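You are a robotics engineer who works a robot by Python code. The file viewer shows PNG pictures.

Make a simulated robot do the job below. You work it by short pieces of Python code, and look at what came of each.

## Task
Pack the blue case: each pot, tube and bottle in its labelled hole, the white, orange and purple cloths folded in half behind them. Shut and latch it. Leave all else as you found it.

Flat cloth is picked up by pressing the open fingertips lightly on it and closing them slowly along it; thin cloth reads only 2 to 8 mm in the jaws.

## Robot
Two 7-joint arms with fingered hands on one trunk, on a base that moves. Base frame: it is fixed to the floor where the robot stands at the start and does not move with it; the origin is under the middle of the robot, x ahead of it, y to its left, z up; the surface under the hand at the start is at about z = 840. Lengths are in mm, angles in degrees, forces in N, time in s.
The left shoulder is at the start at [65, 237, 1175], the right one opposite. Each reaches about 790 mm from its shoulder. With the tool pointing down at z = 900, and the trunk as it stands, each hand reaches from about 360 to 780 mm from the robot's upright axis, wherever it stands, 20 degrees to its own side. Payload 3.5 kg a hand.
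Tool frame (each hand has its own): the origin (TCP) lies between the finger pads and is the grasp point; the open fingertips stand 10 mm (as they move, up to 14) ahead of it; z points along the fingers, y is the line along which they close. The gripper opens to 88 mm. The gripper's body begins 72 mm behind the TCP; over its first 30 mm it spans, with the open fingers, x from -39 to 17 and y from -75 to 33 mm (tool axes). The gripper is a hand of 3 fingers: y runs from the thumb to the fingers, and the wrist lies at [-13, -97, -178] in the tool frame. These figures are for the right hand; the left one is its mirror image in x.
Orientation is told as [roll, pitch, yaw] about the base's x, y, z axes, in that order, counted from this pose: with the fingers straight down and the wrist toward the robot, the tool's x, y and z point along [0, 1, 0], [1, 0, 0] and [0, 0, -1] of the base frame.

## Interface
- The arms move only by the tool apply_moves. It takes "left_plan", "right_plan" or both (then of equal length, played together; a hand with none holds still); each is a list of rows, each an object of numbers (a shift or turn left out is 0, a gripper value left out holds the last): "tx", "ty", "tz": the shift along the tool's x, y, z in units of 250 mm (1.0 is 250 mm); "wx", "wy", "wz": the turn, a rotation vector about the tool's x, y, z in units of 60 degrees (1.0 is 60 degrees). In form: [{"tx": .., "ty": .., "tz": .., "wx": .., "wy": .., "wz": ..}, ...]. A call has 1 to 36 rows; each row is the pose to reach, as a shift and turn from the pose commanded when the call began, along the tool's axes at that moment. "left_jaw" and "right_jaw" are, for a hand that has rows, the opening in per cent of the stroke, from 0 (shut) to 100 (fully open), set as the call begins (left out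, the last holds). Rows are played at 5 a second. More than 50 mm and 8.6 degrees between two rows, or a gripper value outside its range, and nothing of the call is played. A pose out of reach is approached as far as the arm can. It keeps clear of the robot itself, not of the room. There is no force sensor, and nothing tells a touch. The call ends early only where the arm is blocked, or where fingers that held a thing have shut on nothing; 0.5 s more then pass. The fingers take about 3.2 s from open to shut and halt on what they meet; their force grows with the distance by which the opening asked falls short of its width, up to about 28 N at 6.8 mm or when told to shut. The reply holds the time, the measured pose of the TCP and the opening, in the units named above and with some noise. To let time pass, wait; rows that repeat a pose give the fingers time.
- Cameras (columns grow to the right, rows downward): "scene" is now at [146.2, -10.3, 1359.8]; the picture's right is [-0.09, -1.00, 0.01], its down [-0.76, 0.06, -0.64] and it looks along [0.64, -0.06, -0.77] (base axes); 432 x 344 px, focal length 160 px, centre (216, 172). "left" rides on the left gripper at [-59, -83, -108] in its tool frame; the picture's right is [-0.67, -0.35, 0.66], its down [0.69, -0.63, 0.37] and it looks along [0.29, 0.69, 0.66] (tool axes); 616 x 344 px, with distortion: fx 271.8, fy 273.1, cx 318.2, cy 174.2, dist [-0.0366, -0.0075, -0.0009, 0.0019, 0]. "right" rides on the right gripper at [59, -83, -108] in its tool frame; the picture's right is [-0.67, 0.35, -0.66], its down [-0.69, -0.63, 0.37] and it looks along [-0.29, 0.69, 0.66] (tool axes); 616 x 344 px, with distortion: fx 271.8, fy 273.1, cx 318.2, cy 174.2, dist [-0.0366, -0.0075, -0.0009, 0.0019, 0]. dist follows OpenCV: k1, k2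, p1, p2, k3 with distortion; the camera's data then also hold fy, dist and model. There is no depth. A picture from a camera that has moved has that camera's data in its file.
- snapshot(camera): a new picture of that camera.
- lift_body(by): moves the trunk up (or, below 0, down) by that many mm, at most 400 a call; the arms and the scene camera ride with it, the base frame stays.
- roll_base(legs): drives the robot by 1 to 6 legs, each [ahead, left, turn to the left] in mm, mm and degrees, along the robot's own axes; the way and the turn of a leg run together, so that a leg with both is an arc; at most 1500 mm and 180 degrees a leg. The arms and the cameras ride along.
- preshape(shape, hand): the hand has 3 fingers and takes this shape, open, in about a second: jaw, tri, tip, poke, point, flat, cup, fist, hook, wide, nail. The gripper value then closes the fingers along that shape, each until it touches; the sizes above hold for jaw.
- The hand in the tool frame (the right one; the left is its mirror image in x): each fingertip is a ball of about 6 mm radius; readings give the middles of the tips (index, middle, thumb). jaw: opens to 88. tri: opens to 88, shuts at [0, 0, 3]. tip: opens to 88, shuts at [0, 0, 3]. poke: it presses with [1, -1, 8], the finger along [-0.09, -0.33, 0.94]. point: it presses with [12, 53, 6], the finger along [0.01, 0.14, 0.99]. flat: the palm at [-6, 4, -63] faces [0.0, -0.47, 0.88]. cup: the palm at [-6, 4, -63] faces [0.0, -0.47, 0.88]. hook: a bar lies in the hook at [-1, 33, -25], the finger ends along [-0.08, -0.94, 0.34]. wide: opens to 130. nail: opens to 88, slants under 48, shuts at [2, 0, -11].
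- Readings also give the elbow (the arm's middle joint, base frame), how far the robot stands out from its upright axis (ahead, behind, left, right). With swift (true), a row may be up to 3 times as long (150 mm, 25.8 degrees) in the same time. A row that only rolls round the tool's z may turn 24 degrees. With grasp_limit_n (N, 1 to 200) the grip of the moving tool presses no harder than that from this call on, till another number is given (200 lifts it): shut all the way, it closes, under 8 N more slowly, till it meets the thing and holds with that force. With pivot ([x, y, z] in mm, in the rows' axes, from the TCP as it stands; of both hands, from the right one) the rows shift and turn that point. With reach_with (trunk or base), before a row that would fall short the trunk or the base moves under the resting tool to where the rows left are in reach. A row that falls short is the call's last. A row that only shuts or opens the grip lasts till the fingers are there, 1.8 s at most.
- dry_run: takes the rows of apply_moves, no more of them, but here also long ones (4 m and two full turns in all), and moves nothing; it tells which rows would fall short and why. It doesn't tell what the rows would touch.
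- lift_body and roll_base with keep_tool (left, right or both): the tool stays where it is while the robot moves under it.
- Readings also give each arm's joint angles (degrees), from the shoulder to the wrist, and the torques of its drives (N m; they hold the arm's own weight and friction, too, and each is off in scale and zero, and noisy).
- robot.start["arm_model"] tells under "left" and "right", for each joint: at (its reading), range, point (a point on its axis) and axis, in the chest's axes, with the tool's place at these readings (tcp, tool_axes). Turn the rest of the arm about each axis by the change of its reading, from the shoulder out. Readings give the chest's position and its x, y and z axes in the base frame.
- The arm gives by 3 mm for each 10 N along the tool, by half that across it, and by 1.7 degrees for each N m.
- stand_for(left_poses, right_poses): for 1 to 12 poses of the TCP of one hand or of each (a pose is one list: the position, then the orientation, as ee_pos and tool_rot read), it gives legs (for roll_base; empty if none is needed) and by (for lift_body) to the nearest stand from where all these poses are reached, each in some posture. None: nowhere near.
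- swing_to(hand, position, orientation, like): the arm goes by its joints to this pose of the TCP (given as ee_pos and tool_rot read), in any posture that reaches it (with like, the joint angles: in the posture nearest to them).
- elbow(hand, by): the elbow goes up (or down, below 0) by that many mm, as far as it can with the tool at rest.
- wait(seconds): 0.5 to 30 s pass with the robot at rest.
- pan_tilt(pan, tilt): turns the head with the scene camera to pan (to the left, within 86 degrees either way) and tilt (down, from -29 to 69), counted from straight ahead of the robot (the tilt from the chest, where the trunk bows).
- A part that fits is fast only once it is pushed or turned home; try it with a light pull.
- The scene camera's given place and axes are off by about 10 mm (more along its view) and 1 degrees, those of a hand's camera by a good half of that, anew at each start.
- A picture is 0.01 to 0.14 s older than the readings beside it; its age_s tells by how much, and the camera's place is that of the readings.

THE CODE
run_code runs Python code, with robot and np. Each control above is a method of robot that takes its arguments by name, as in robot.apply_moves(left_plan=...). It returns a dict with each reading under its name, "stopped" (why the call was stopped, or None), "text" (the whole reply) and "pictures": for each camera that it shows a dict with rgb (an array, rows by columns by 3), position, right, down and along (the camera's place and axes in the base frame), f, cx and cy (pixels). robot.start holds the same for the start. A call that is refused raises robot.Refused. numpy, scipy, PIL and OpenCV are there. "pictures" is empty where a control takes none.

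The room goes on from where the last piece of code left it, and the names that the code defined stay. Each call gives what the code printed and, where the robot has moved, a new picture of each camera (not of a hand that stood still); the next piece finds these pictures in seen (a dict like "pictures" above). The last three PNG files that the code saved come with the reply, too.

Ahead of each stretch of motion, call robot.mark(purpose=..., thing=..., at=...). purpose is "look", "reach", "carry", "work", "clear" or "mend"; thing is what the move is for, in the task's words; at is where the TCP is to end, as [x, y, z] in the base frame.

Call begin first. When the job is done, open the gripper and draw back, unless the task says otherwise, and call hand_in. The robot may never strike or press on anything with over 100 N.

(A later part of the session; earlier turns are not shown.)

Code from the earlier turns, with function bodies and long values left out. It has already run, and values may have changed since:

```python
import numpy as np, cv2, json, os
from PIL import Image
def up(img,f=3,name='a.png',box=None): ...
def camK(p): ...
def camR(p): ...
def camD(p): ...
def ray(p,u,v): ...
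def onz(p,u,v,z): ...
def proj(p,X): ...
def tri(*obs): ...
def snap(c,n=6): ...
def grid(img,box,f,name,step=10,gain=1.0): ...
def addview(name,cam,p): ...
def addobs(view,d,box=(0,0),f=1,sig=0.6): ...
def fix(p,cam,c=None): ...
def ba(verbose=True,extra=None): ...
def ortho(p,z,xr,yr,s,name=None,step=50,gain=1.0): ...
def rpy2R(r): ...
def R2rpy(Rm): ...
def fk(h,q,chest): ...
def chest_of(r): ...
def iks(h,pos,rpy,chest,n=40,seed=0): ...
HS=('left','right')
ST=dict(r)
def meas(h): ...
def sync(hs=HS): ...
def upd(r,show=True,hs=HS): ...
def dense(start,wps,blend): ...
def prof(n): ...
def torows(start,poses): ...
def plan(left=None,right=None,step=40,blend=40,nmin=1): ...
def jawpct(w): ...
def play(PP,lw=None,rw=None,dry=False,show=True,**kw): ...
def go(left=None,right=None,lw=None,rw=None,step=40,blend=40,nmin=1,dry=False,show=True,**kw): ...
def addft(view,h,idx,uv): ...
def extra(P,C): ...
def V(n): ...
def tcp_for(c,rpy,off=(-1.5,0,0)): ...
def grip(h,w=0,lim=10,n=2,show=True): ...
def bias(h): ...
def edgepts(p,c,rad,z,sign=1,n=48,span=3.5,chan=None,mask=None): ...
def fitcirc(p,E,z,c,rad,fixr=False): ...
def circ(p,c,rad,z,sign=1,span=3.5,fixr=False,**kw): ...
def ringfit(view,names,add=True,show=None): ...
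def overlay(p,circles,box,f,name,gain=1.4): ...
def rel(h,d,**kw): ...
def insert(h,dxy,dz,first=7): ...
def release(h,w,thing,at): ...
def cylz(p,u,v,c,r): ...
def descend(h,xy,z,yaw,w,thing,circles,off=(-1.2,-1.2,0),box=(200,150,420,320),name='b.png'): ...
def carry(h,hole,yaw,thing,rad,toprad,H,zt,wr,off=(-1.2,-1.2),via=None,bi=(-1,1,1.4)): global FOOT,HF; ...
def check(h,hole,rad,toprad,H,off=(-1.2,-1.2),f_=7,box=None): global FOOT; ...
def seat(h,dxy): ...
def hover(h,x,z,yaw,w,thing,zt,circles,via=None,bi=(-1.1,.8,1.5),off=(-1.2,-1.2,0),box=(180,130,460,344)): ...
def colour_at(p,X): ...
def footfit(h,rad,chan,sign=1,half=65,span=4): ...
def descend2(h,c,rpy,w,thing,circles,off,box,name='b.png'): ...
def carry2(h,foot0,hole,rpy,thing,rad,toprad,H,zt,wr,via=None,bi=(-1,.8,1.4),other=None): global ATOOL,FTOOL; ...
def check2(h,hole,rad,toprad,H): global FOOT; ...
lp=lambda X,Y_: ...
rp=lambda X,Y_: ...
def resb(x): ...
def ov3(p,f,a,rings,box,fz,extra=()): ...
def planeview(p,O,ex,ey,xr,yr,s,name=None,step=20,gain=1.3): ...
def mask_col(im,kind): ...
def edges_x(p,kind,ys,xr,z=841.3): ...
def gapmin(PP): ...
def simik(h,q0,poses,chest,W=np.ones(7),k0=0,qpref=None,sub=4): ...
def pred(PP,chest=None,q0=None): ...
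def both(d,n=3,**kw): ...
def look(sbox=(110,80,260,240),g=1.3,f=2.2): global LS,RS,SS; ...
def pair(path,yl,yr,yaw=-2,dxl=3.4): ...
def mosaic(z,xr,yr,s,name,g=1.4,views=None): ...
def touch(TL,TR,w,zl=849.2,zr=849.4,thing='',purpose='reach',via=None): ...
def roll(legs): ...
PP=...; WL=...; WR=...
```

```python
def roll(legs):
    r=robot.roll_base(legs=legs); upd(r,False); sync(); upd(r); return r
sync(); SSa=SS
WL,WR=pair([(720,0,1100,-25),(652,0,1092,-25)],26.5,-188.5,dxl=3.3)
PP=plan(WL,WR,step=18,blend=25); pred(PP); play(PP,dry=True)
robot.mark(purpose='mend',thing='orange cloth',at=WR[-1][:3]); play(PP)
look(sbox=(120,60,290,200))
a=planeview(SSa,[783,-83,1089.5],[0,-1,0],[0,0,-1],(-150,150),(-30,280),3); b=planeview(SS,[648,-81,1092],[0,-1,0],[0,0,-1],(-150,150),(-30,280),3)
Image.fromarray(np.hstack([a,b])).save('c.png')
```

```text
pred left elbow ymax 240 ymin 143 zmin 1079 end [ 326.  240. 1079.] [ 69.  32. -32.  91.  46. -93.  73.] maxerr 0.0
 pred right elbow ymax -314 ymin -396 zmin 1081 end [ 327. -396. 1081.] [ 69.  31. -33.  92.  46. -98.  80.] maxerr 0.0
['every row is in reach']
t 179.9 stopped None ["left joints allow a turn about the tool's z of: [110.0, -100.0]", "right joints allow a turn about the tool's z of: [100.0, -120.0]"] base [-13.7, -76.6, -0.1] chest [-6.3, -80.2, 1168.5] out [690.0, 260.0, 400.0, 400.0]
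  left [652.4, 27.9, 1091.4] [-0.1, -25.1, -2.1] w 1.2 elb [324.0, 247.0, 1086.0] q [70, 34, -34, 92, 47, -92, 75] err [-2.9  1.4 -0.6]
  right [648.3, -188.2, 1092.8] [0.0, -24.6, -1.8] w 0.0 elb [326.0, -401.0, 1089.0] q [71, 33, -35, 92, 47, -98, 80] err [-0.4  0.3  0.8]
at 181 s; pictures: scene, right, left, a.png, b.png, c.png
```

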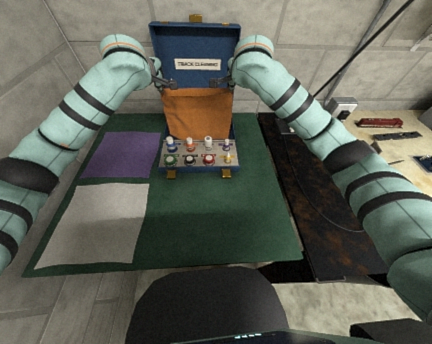

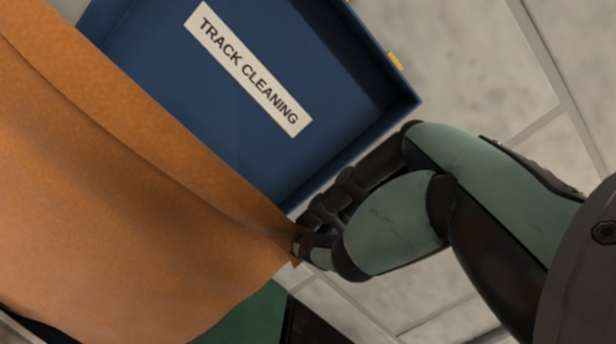

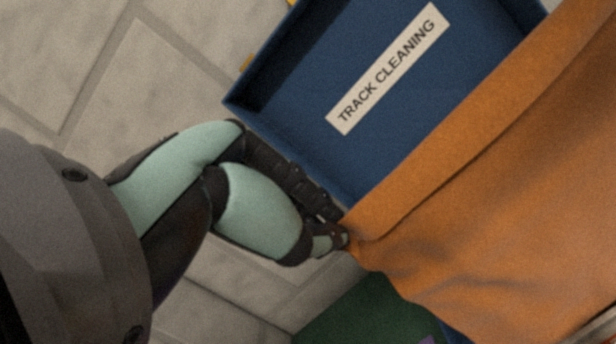

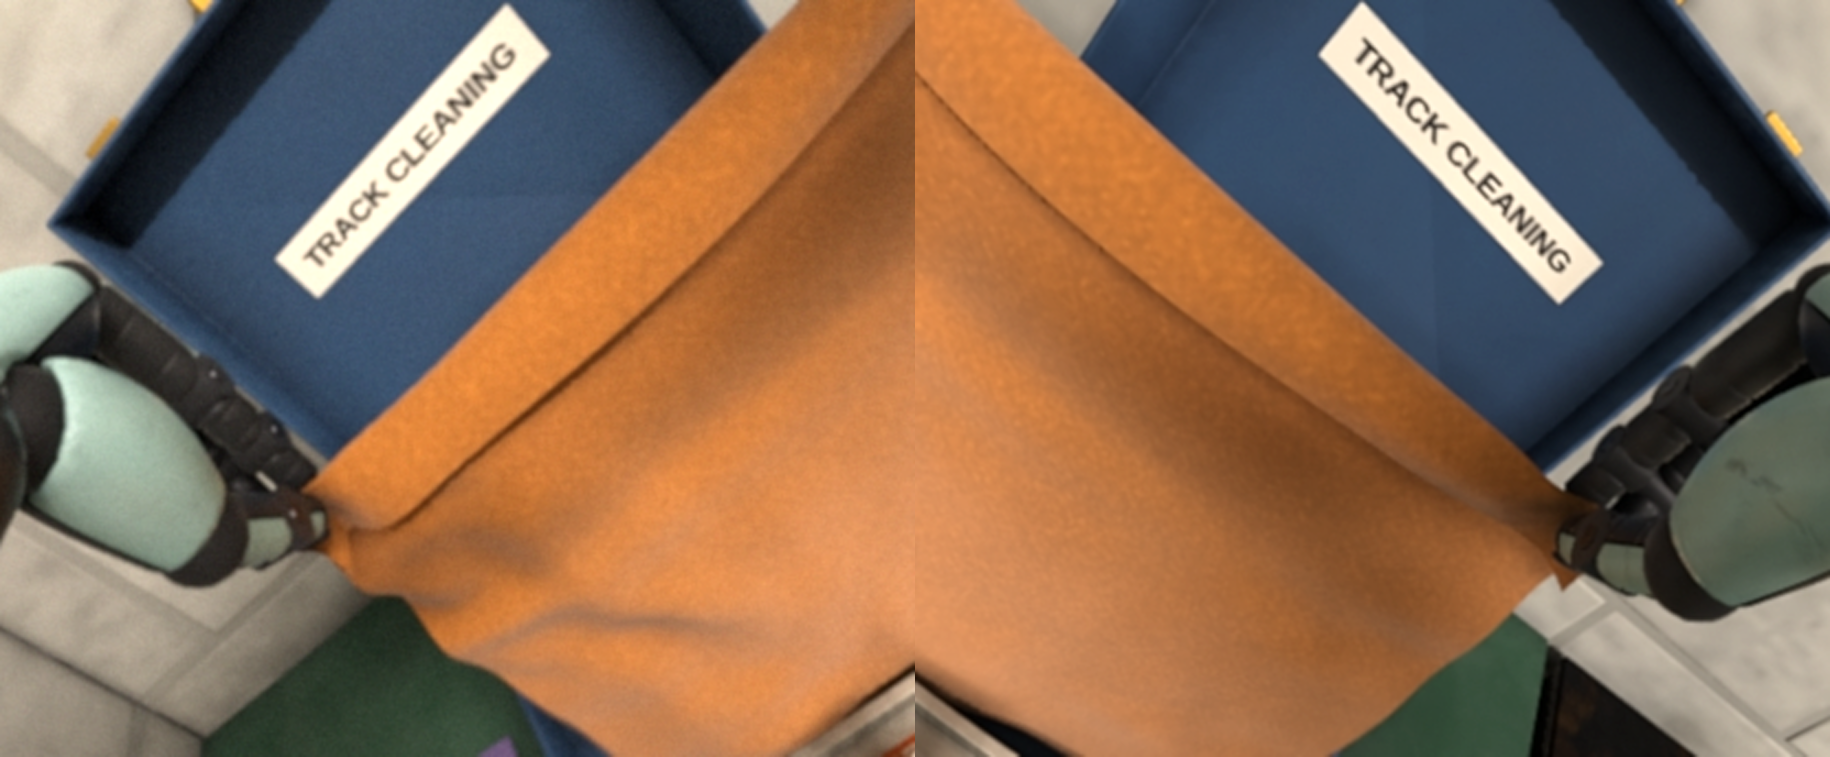

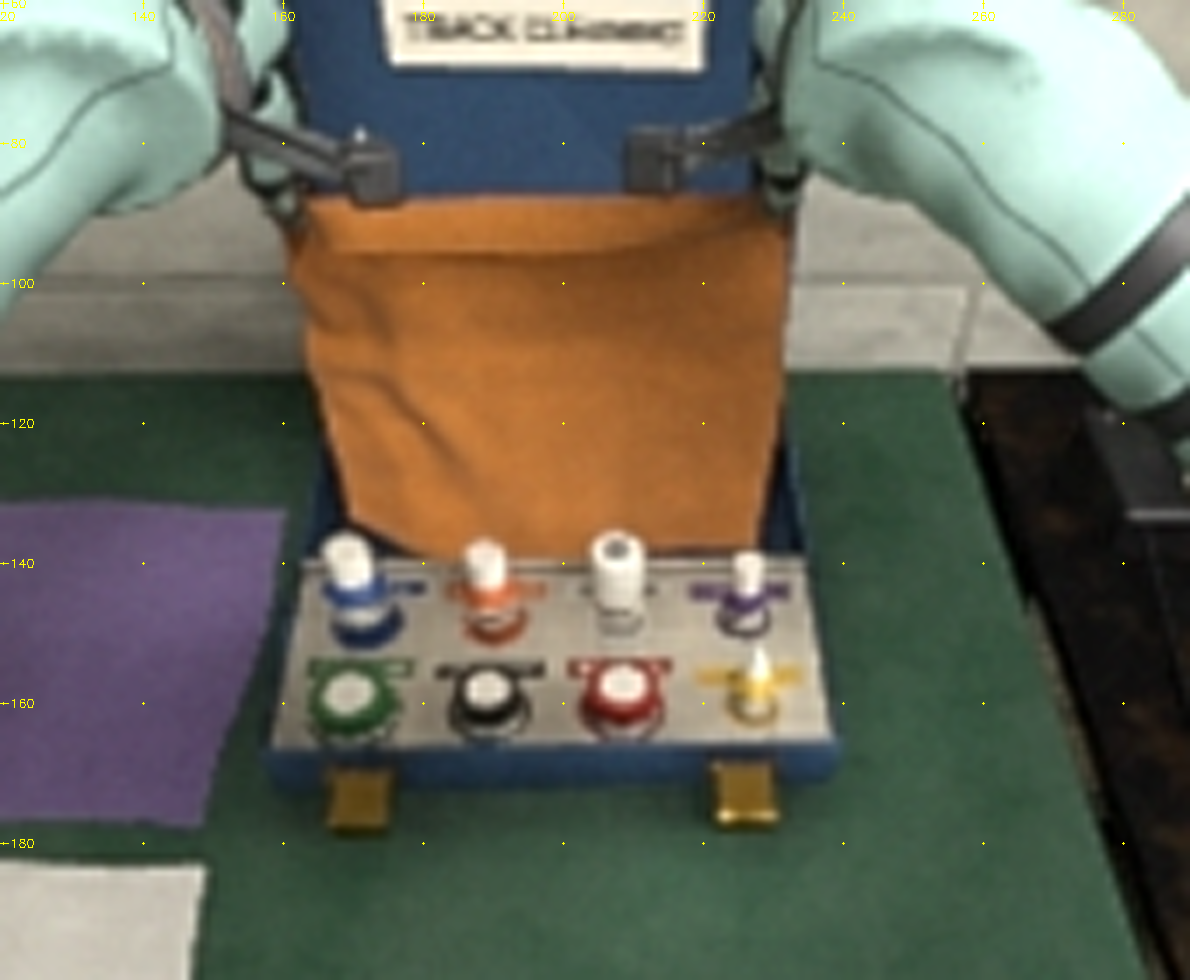

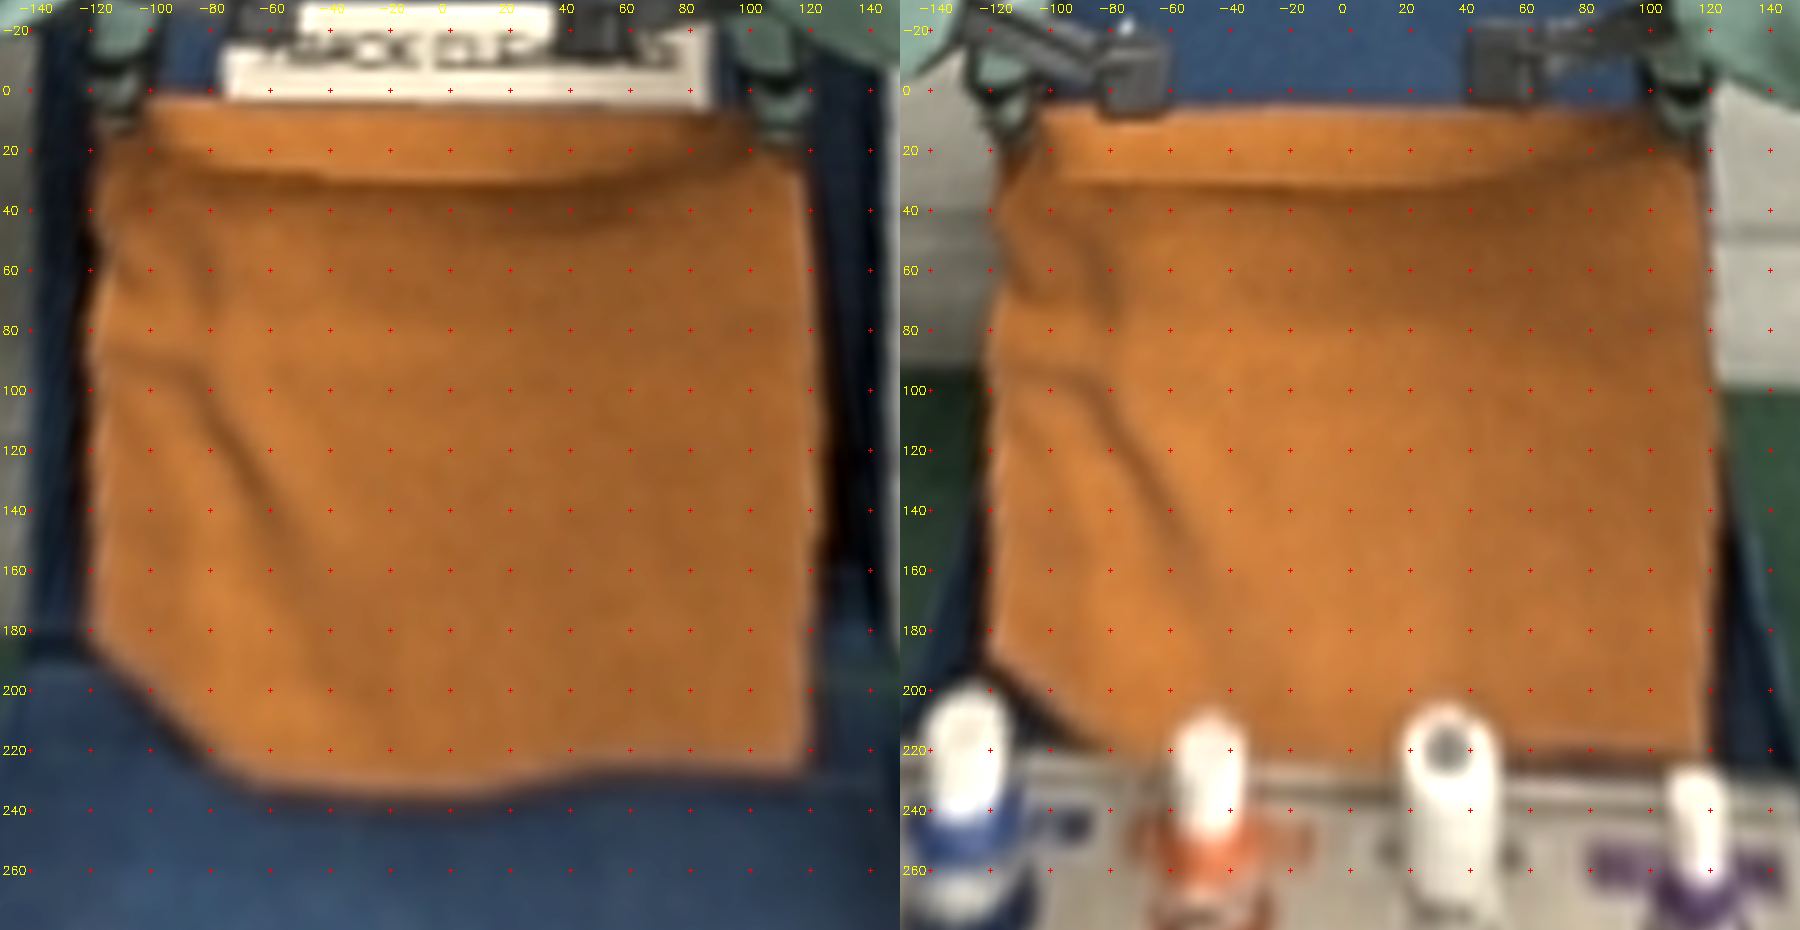

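```python
sync()
def pair2(path,yaw=-1.7,half=107.5):
    L=[];R_=[]
    for x,z,pit,*e in path:
        yc=-80.5-(x-650)*0.03; dl=e[0] if e else (0,0)
        L.append([x+3.2+dl[0],yc+half,z+dl[1],0,pit,yaw]); R_.append([x-3.2,yc-half,z,0,pit,yaw])
    return L,R_
WL,WR=pair2([(648,1074,-25,(-3,-8)),(662,1058,-25,(-3,-14)),(778,950,-27,(0,-10))])
PP=plan(WL,WR,step=13,blend=12); print(len(PP['left'])); pred(PP); play(PP,dry=True)
robot.mark(purpose='work',thing='orange cloth',at=WR[-1][:3]); play(PP)
look(sbox=(130,70,270,170))
```

```text
18
 pred left elbow ymax 250 ymin 134 zmin 1065 end [ 342.  134. 1097.] [ 79.  15. -49.  27.  26. -34.  59.] maxerr 0.0
 pred right elbow ymax -311 ymin -403 zmin 1074 end [ 341. -311. 1093.] [ 78.  18. -49.  36.  25. -43.  67.] maxerr 0.0
['every row is in reach']
t 186.4 stopped None ["left joints allow a turn about the tool's z of: [10.0, -10.0]", "right joints allow a turn about the tool's z of: [20.0, -20.0]"] base [-13.7, -76.5, -0.1] chest [-5.5, -80.4, 1168.1] out [820.0, 260.0, 300.0, 310.0]
  left [784.3, 22.3, 940.0] [-0.2, -26.8, -1.6] w 1.2 elb [342.0, 124.0, 1102.0] q [80, 13, -47, 23, 26, -32, 56] err [ 3.1 -0.9  0. ]
  right [776.1, -192.5, 949.9] [0.3, -27.2, -2.0] w 0.0 elb [340.0, -312.0, 1092.0] q [77, 18, -48, 36, 24, -43, 67] err [ 1.3 -0.7 -0.1]
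at 187 s; pictures: scene, right, left, a.png, b.png
```

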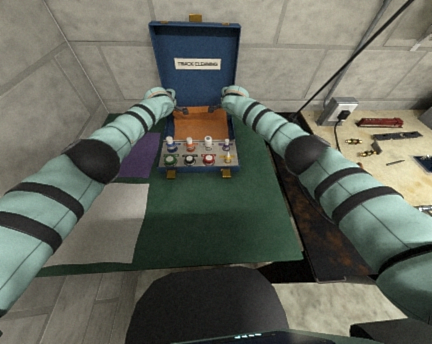

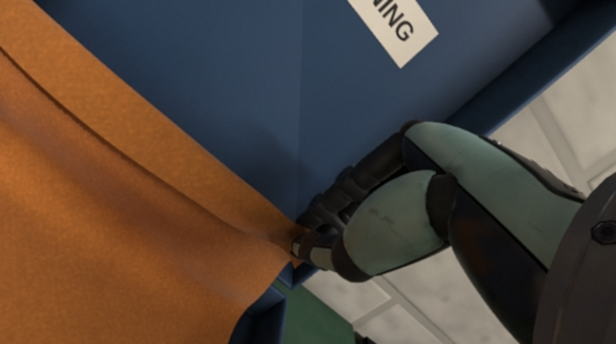

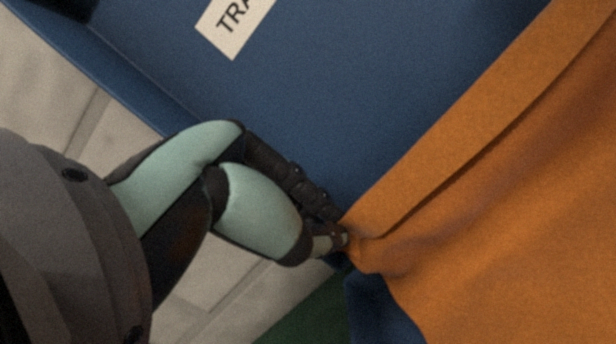

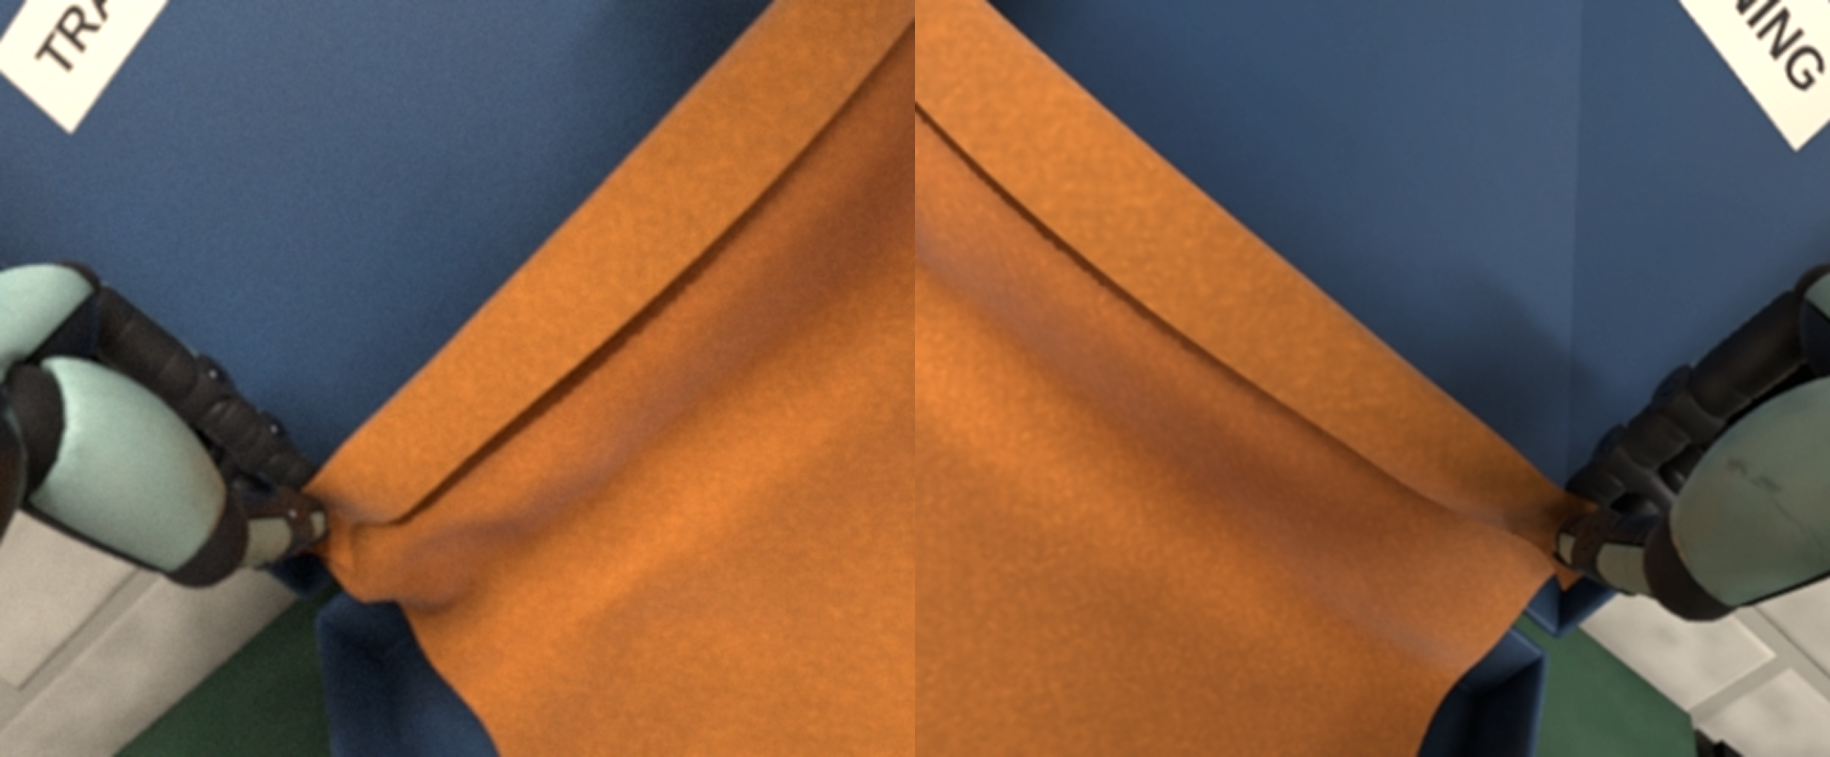

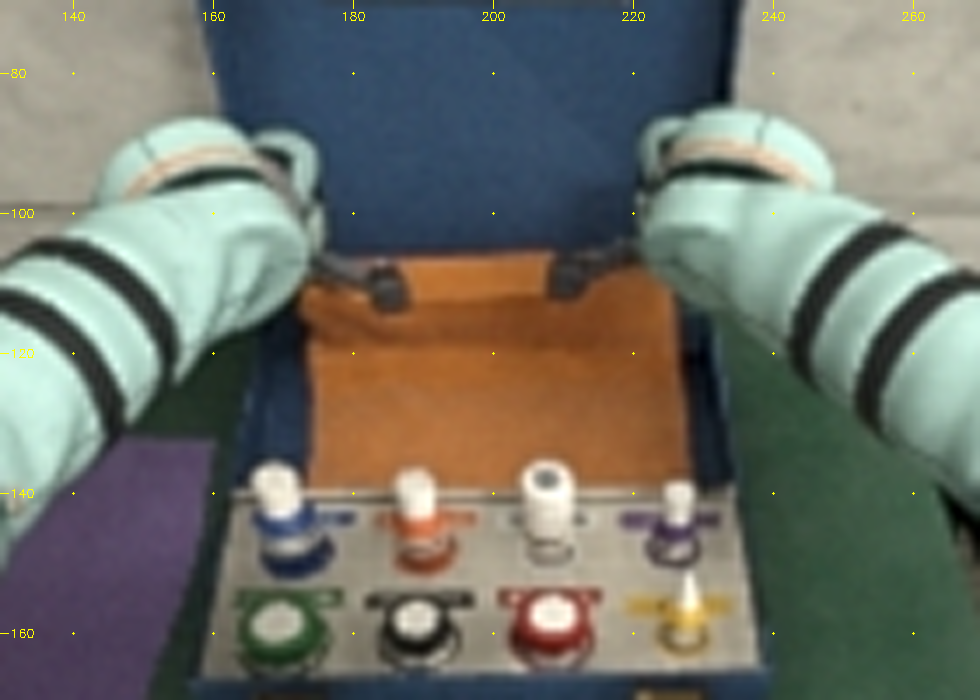

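```python
sync()
WL,WR=pair2([(735,935,-14,(0,-6)),(698,893,-2)])
PP=plan(WL,WR,step=13,blend=30); pred(PP); play(PP,dry=True)
robot.mark(purpose='work',thing='orange cloth',at=WR[-1][:3]); play(PP)
look(sbox=(130,70,270,170)); mosaic(849,(610,810),(-240,80),2.8,'c.png')
```

```text
pred left elbow ymax 167 ymin 130 zmin 1072 end [ 336.  165. 1072.] [ 73.  18. -39.  44.  51. -69.  52.] maxerr 0.0
 pred right elbow ymax -313 ymin -333 zmin 1071 end [ 334. -330. 1071.] [ 72.  20. -42.  47.  51. -72.  59.] maxerr 0.0
['every row is in reach']
t 190.2 stopped None ["left joints allow a turn about the tool's z of: [40.0, -30.0]", "right joints allow a turn about the tool's z of: [30.0, -40.0]"] base [-13.7, -76.6, -0.1] chest [-5.7, -80.3, 1168.2] out [750.0, 260.0, 330.0, 330.0]
  left [697.8, 26.3, 893.7] [0.1, -2.2, -1.6] w 1.2 elb [333.0, 171.0, 1072.0] q [72, 20, -41, 47, 52, -70, 54] err [-3.4  0.7  0.7]
  right [694.9, -189.5, 893.4] [-0.2, -2.0, -1.6] w 0.0 elb [333.0, -333.0, 1073.0] q [73, 20, -43, 48, 52, -72, 60] err [ 0.1 -0.1  0.4]
at 190 s; pictures: scene, right, left, a.png, b.png, c.png
```

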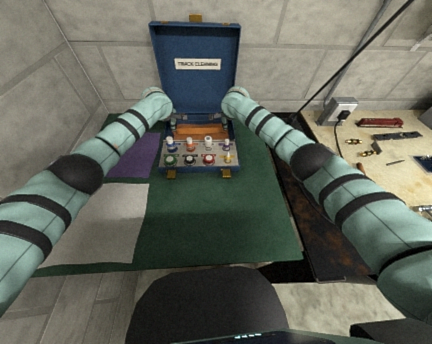

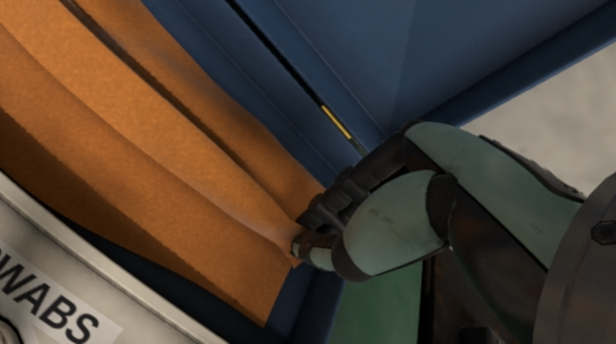

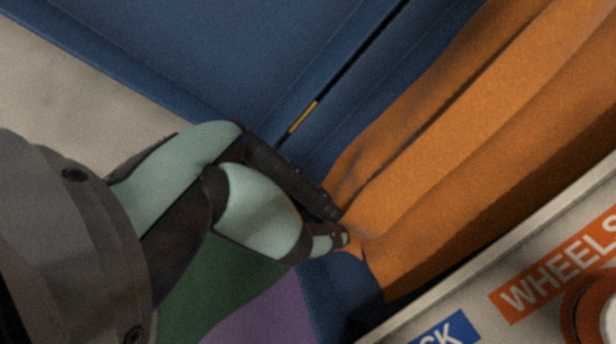

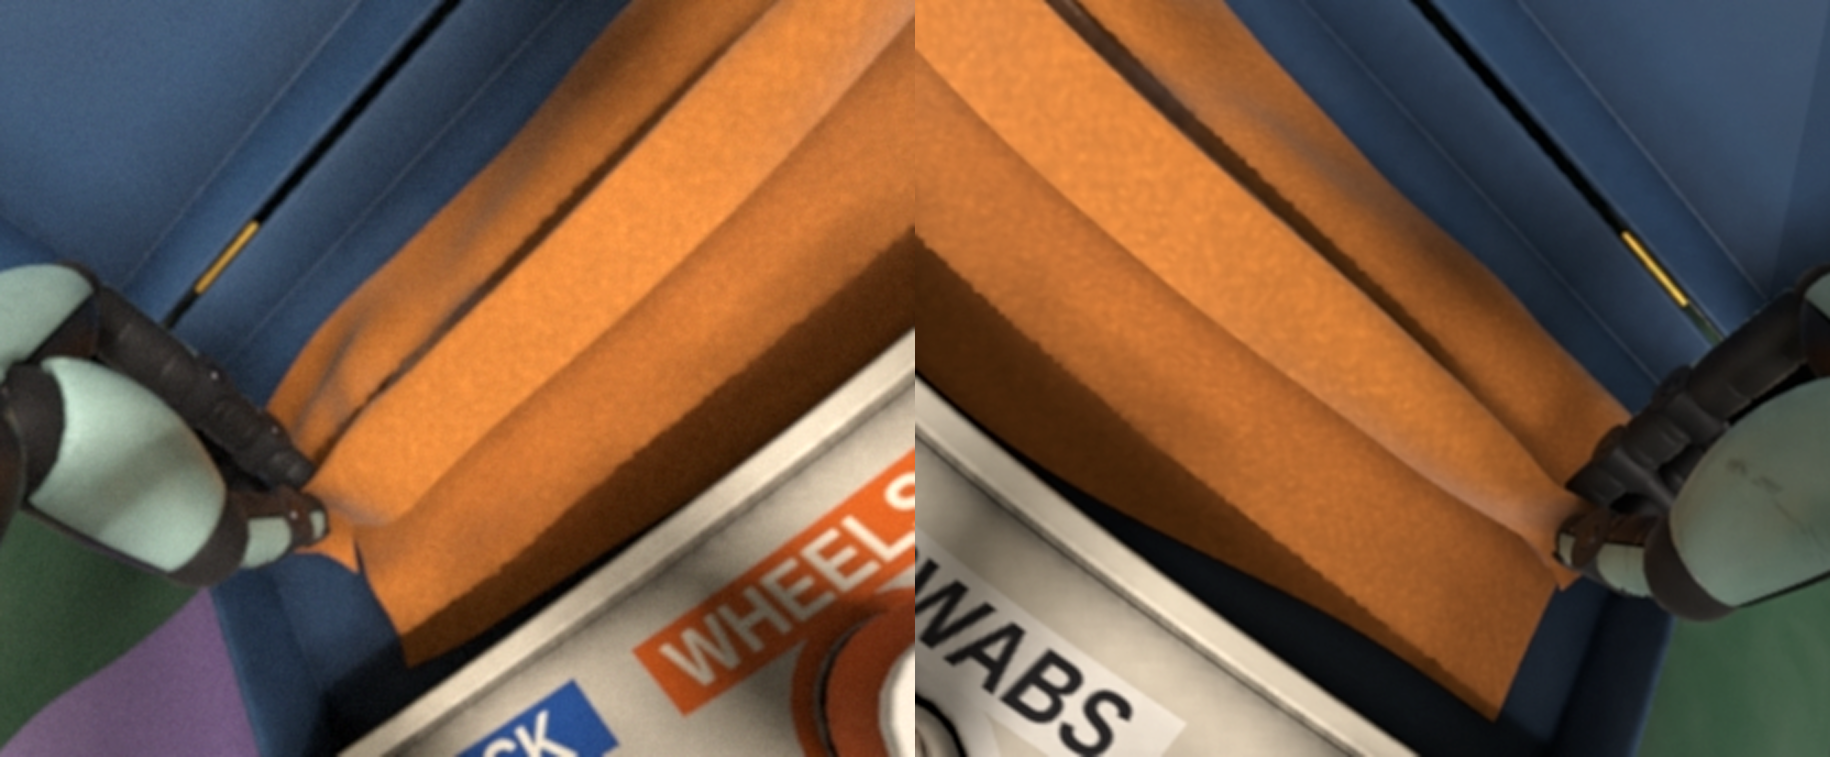

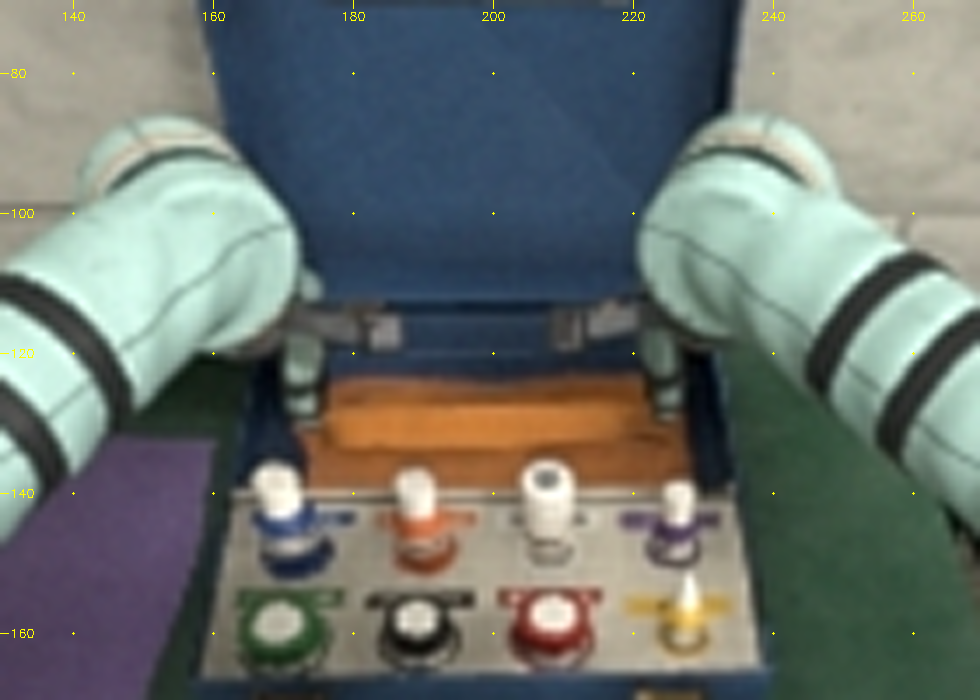

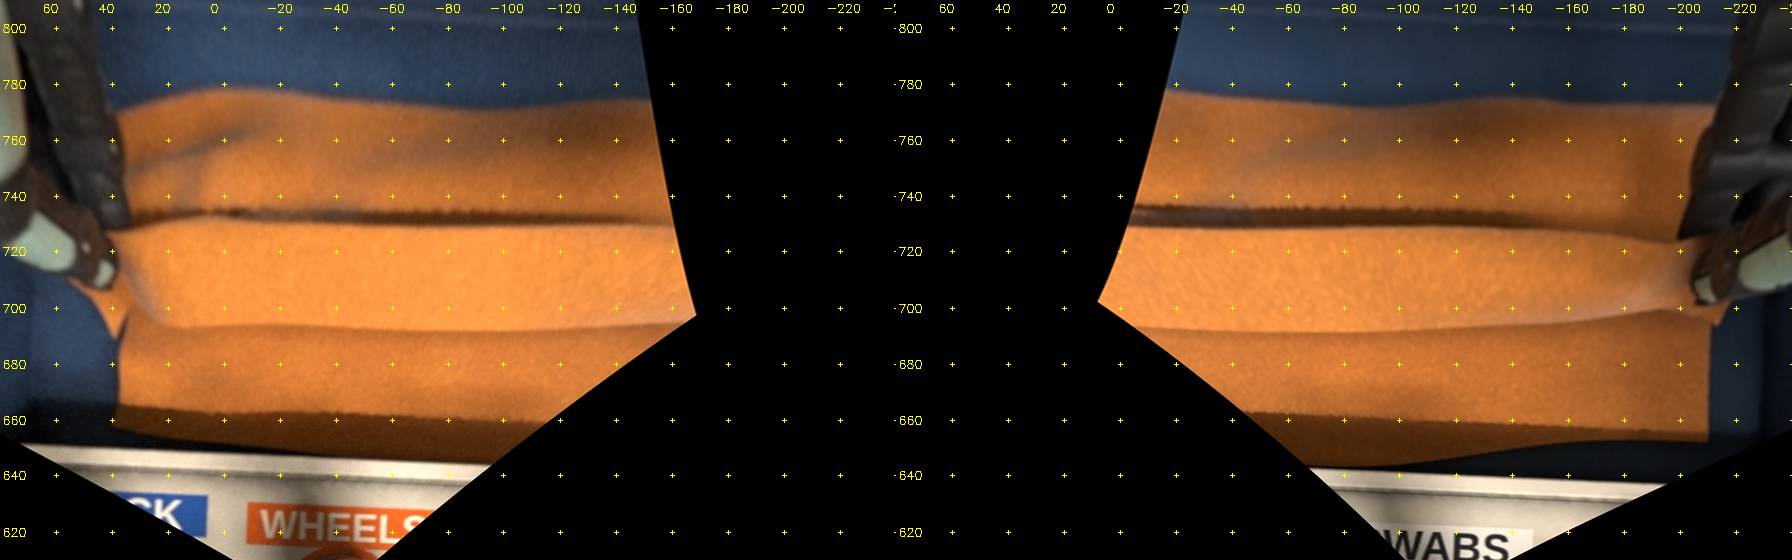

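```python
import inspect
look()
mosaic(850,(620,810),(-250,90),2.5,'c.png')
```

```text
at 190 s; pictures: a.png, b.png, c.png
```

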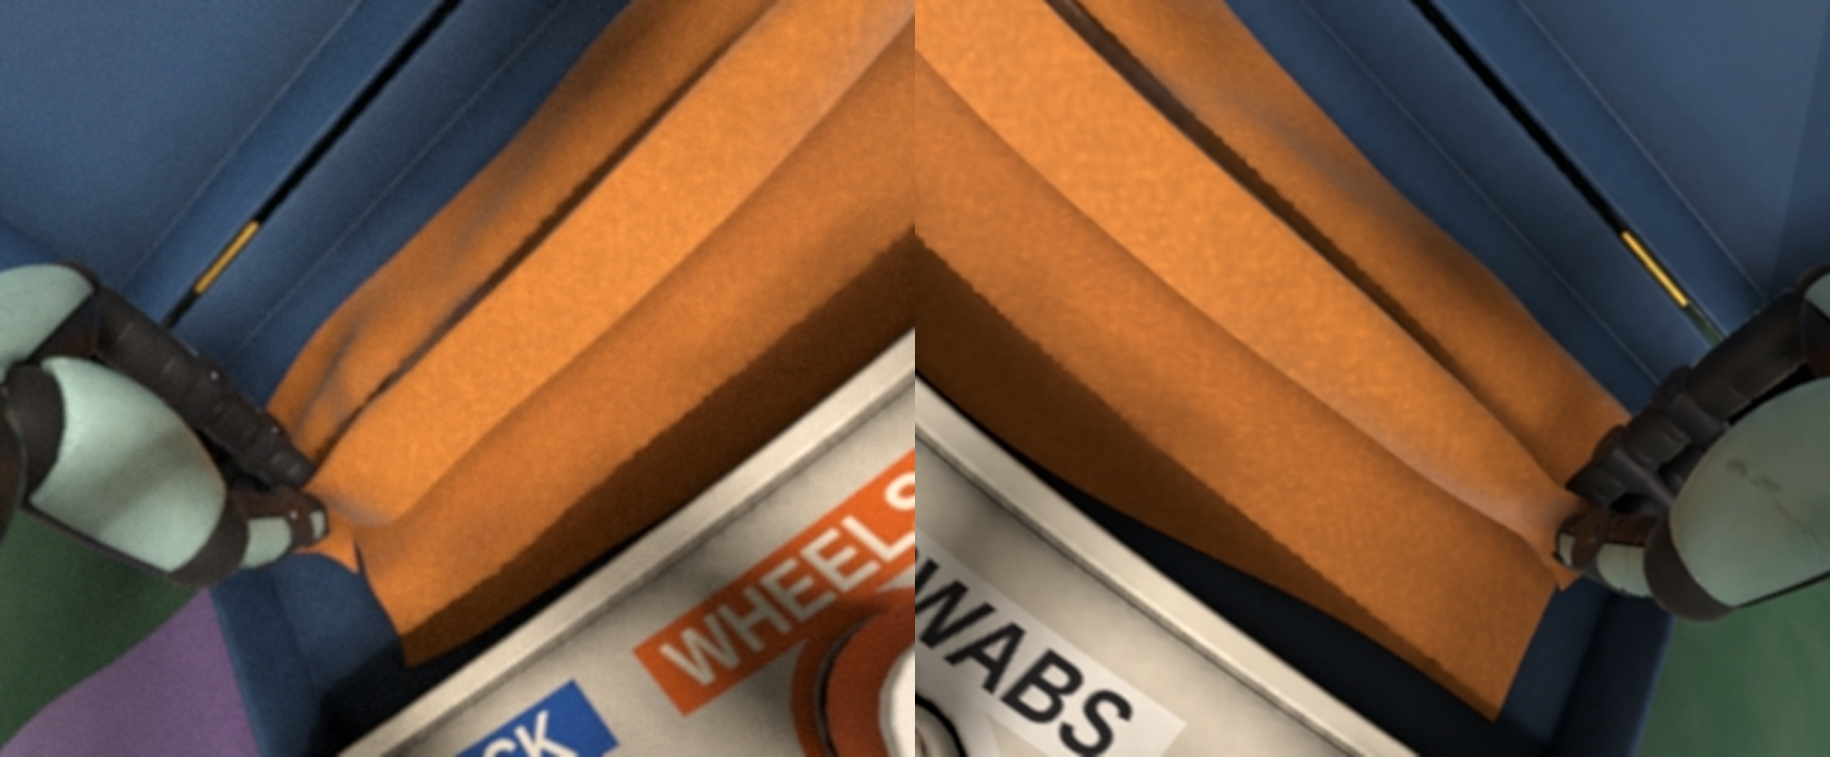

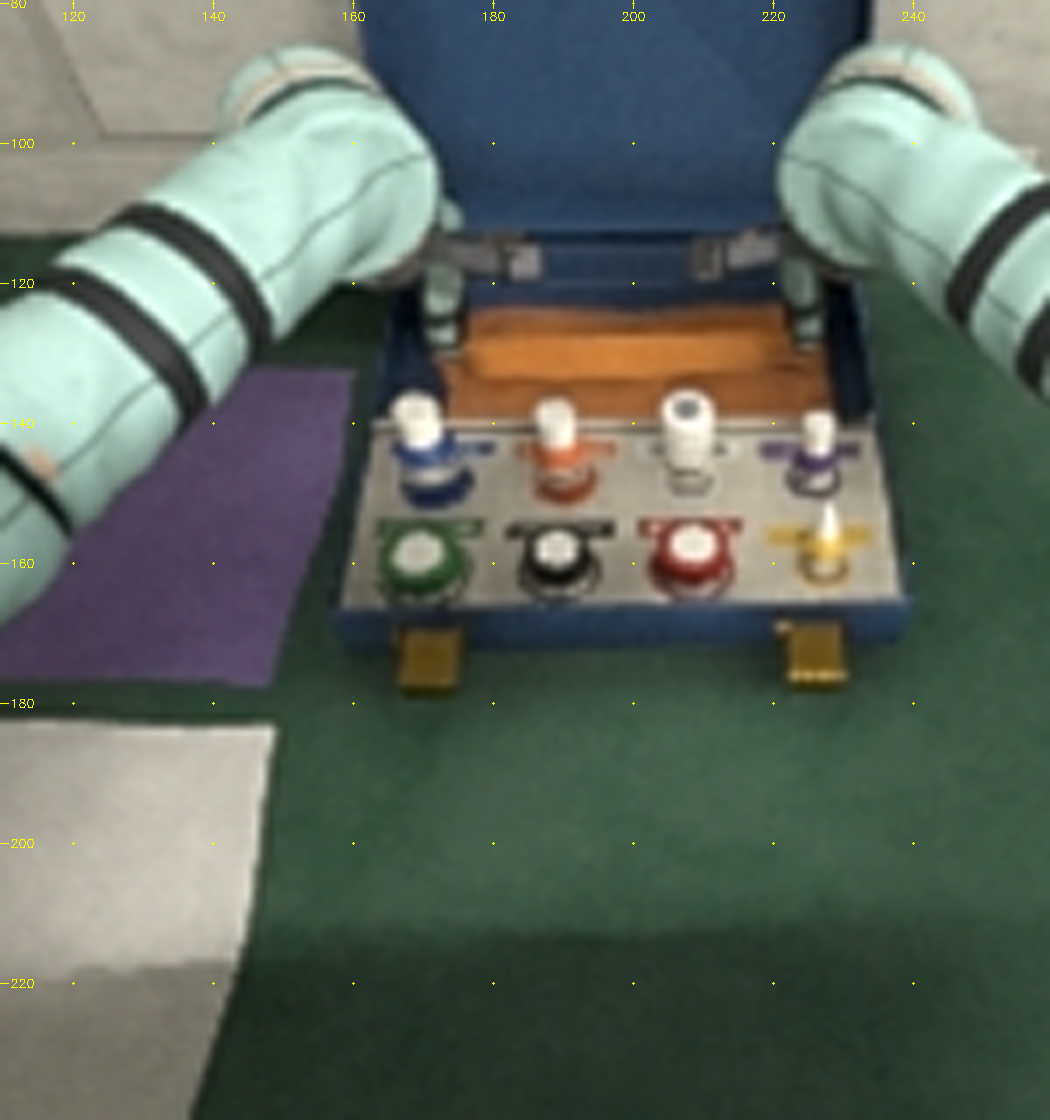

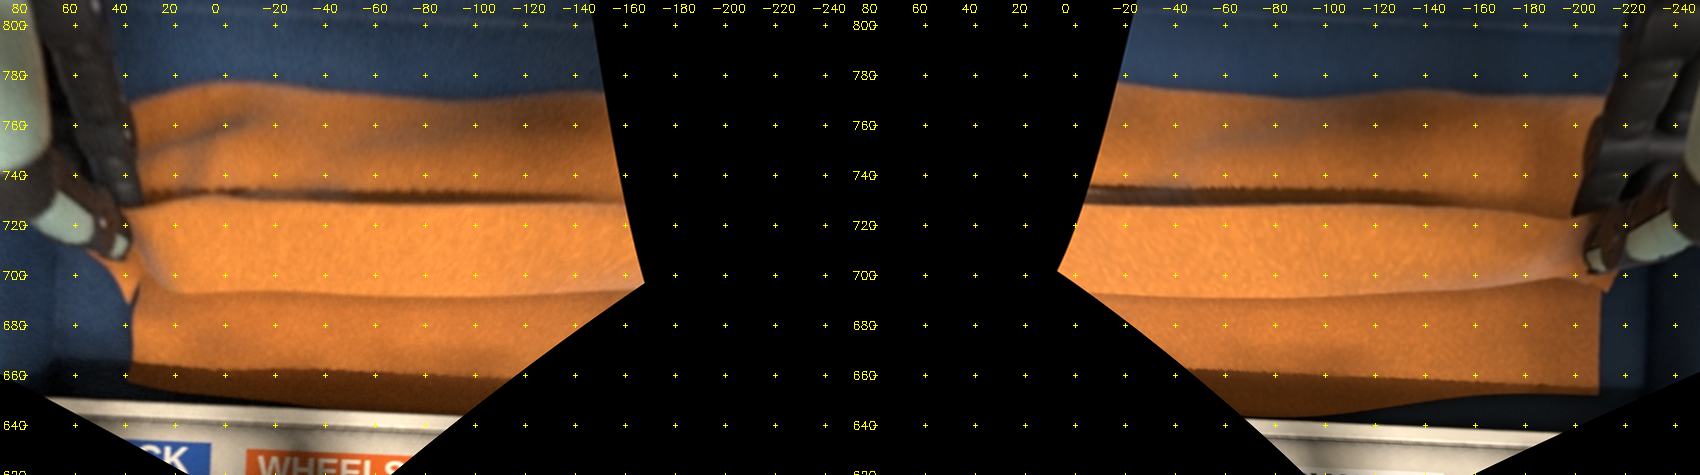

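```python
L,R_=pair2([(682,872,-2),(677,859,-2)])
robot.mark(purpose='work',thing='orange cloth',at=[677.,-81.,859.])
go(left=L,right=R_,step=13,blend=10)
look(); mosaic(852,(620,810),(-250,90),2.5,'c.png')
```

```text
t 191.7 stopped None ["left joints allow a turn about the tool's z of: [50.0, -40.0]", "right joints allow a turn about the tool's z of: [40.0, -50.0]"] base [-13.7, -76.5, -0.1] chest [-6.6, -80.3, 1168.3] out [730.0, 260.0, 340.0, 340.0]
  left [676.3, 27.1, 860.1] [0.1, -2.2, -1.6] w 1.2 elb [320.0, 186.0, 1044.0] q [66, 21, -42, 53, 48, -70, 58] err [-3.9  0.9  1.1]
  right [673.1, -188.9, 860.4] [-0.2, -2.0, -1.5] w 0.0 elb [321.0, -348.0, 1047.0] q [67, 21, -44, 54, 48, -72, 64] err [-0.7 -0.1  1.4]
at 192 s; pictures: scene, right, left, a.png, b.png, c.png
```

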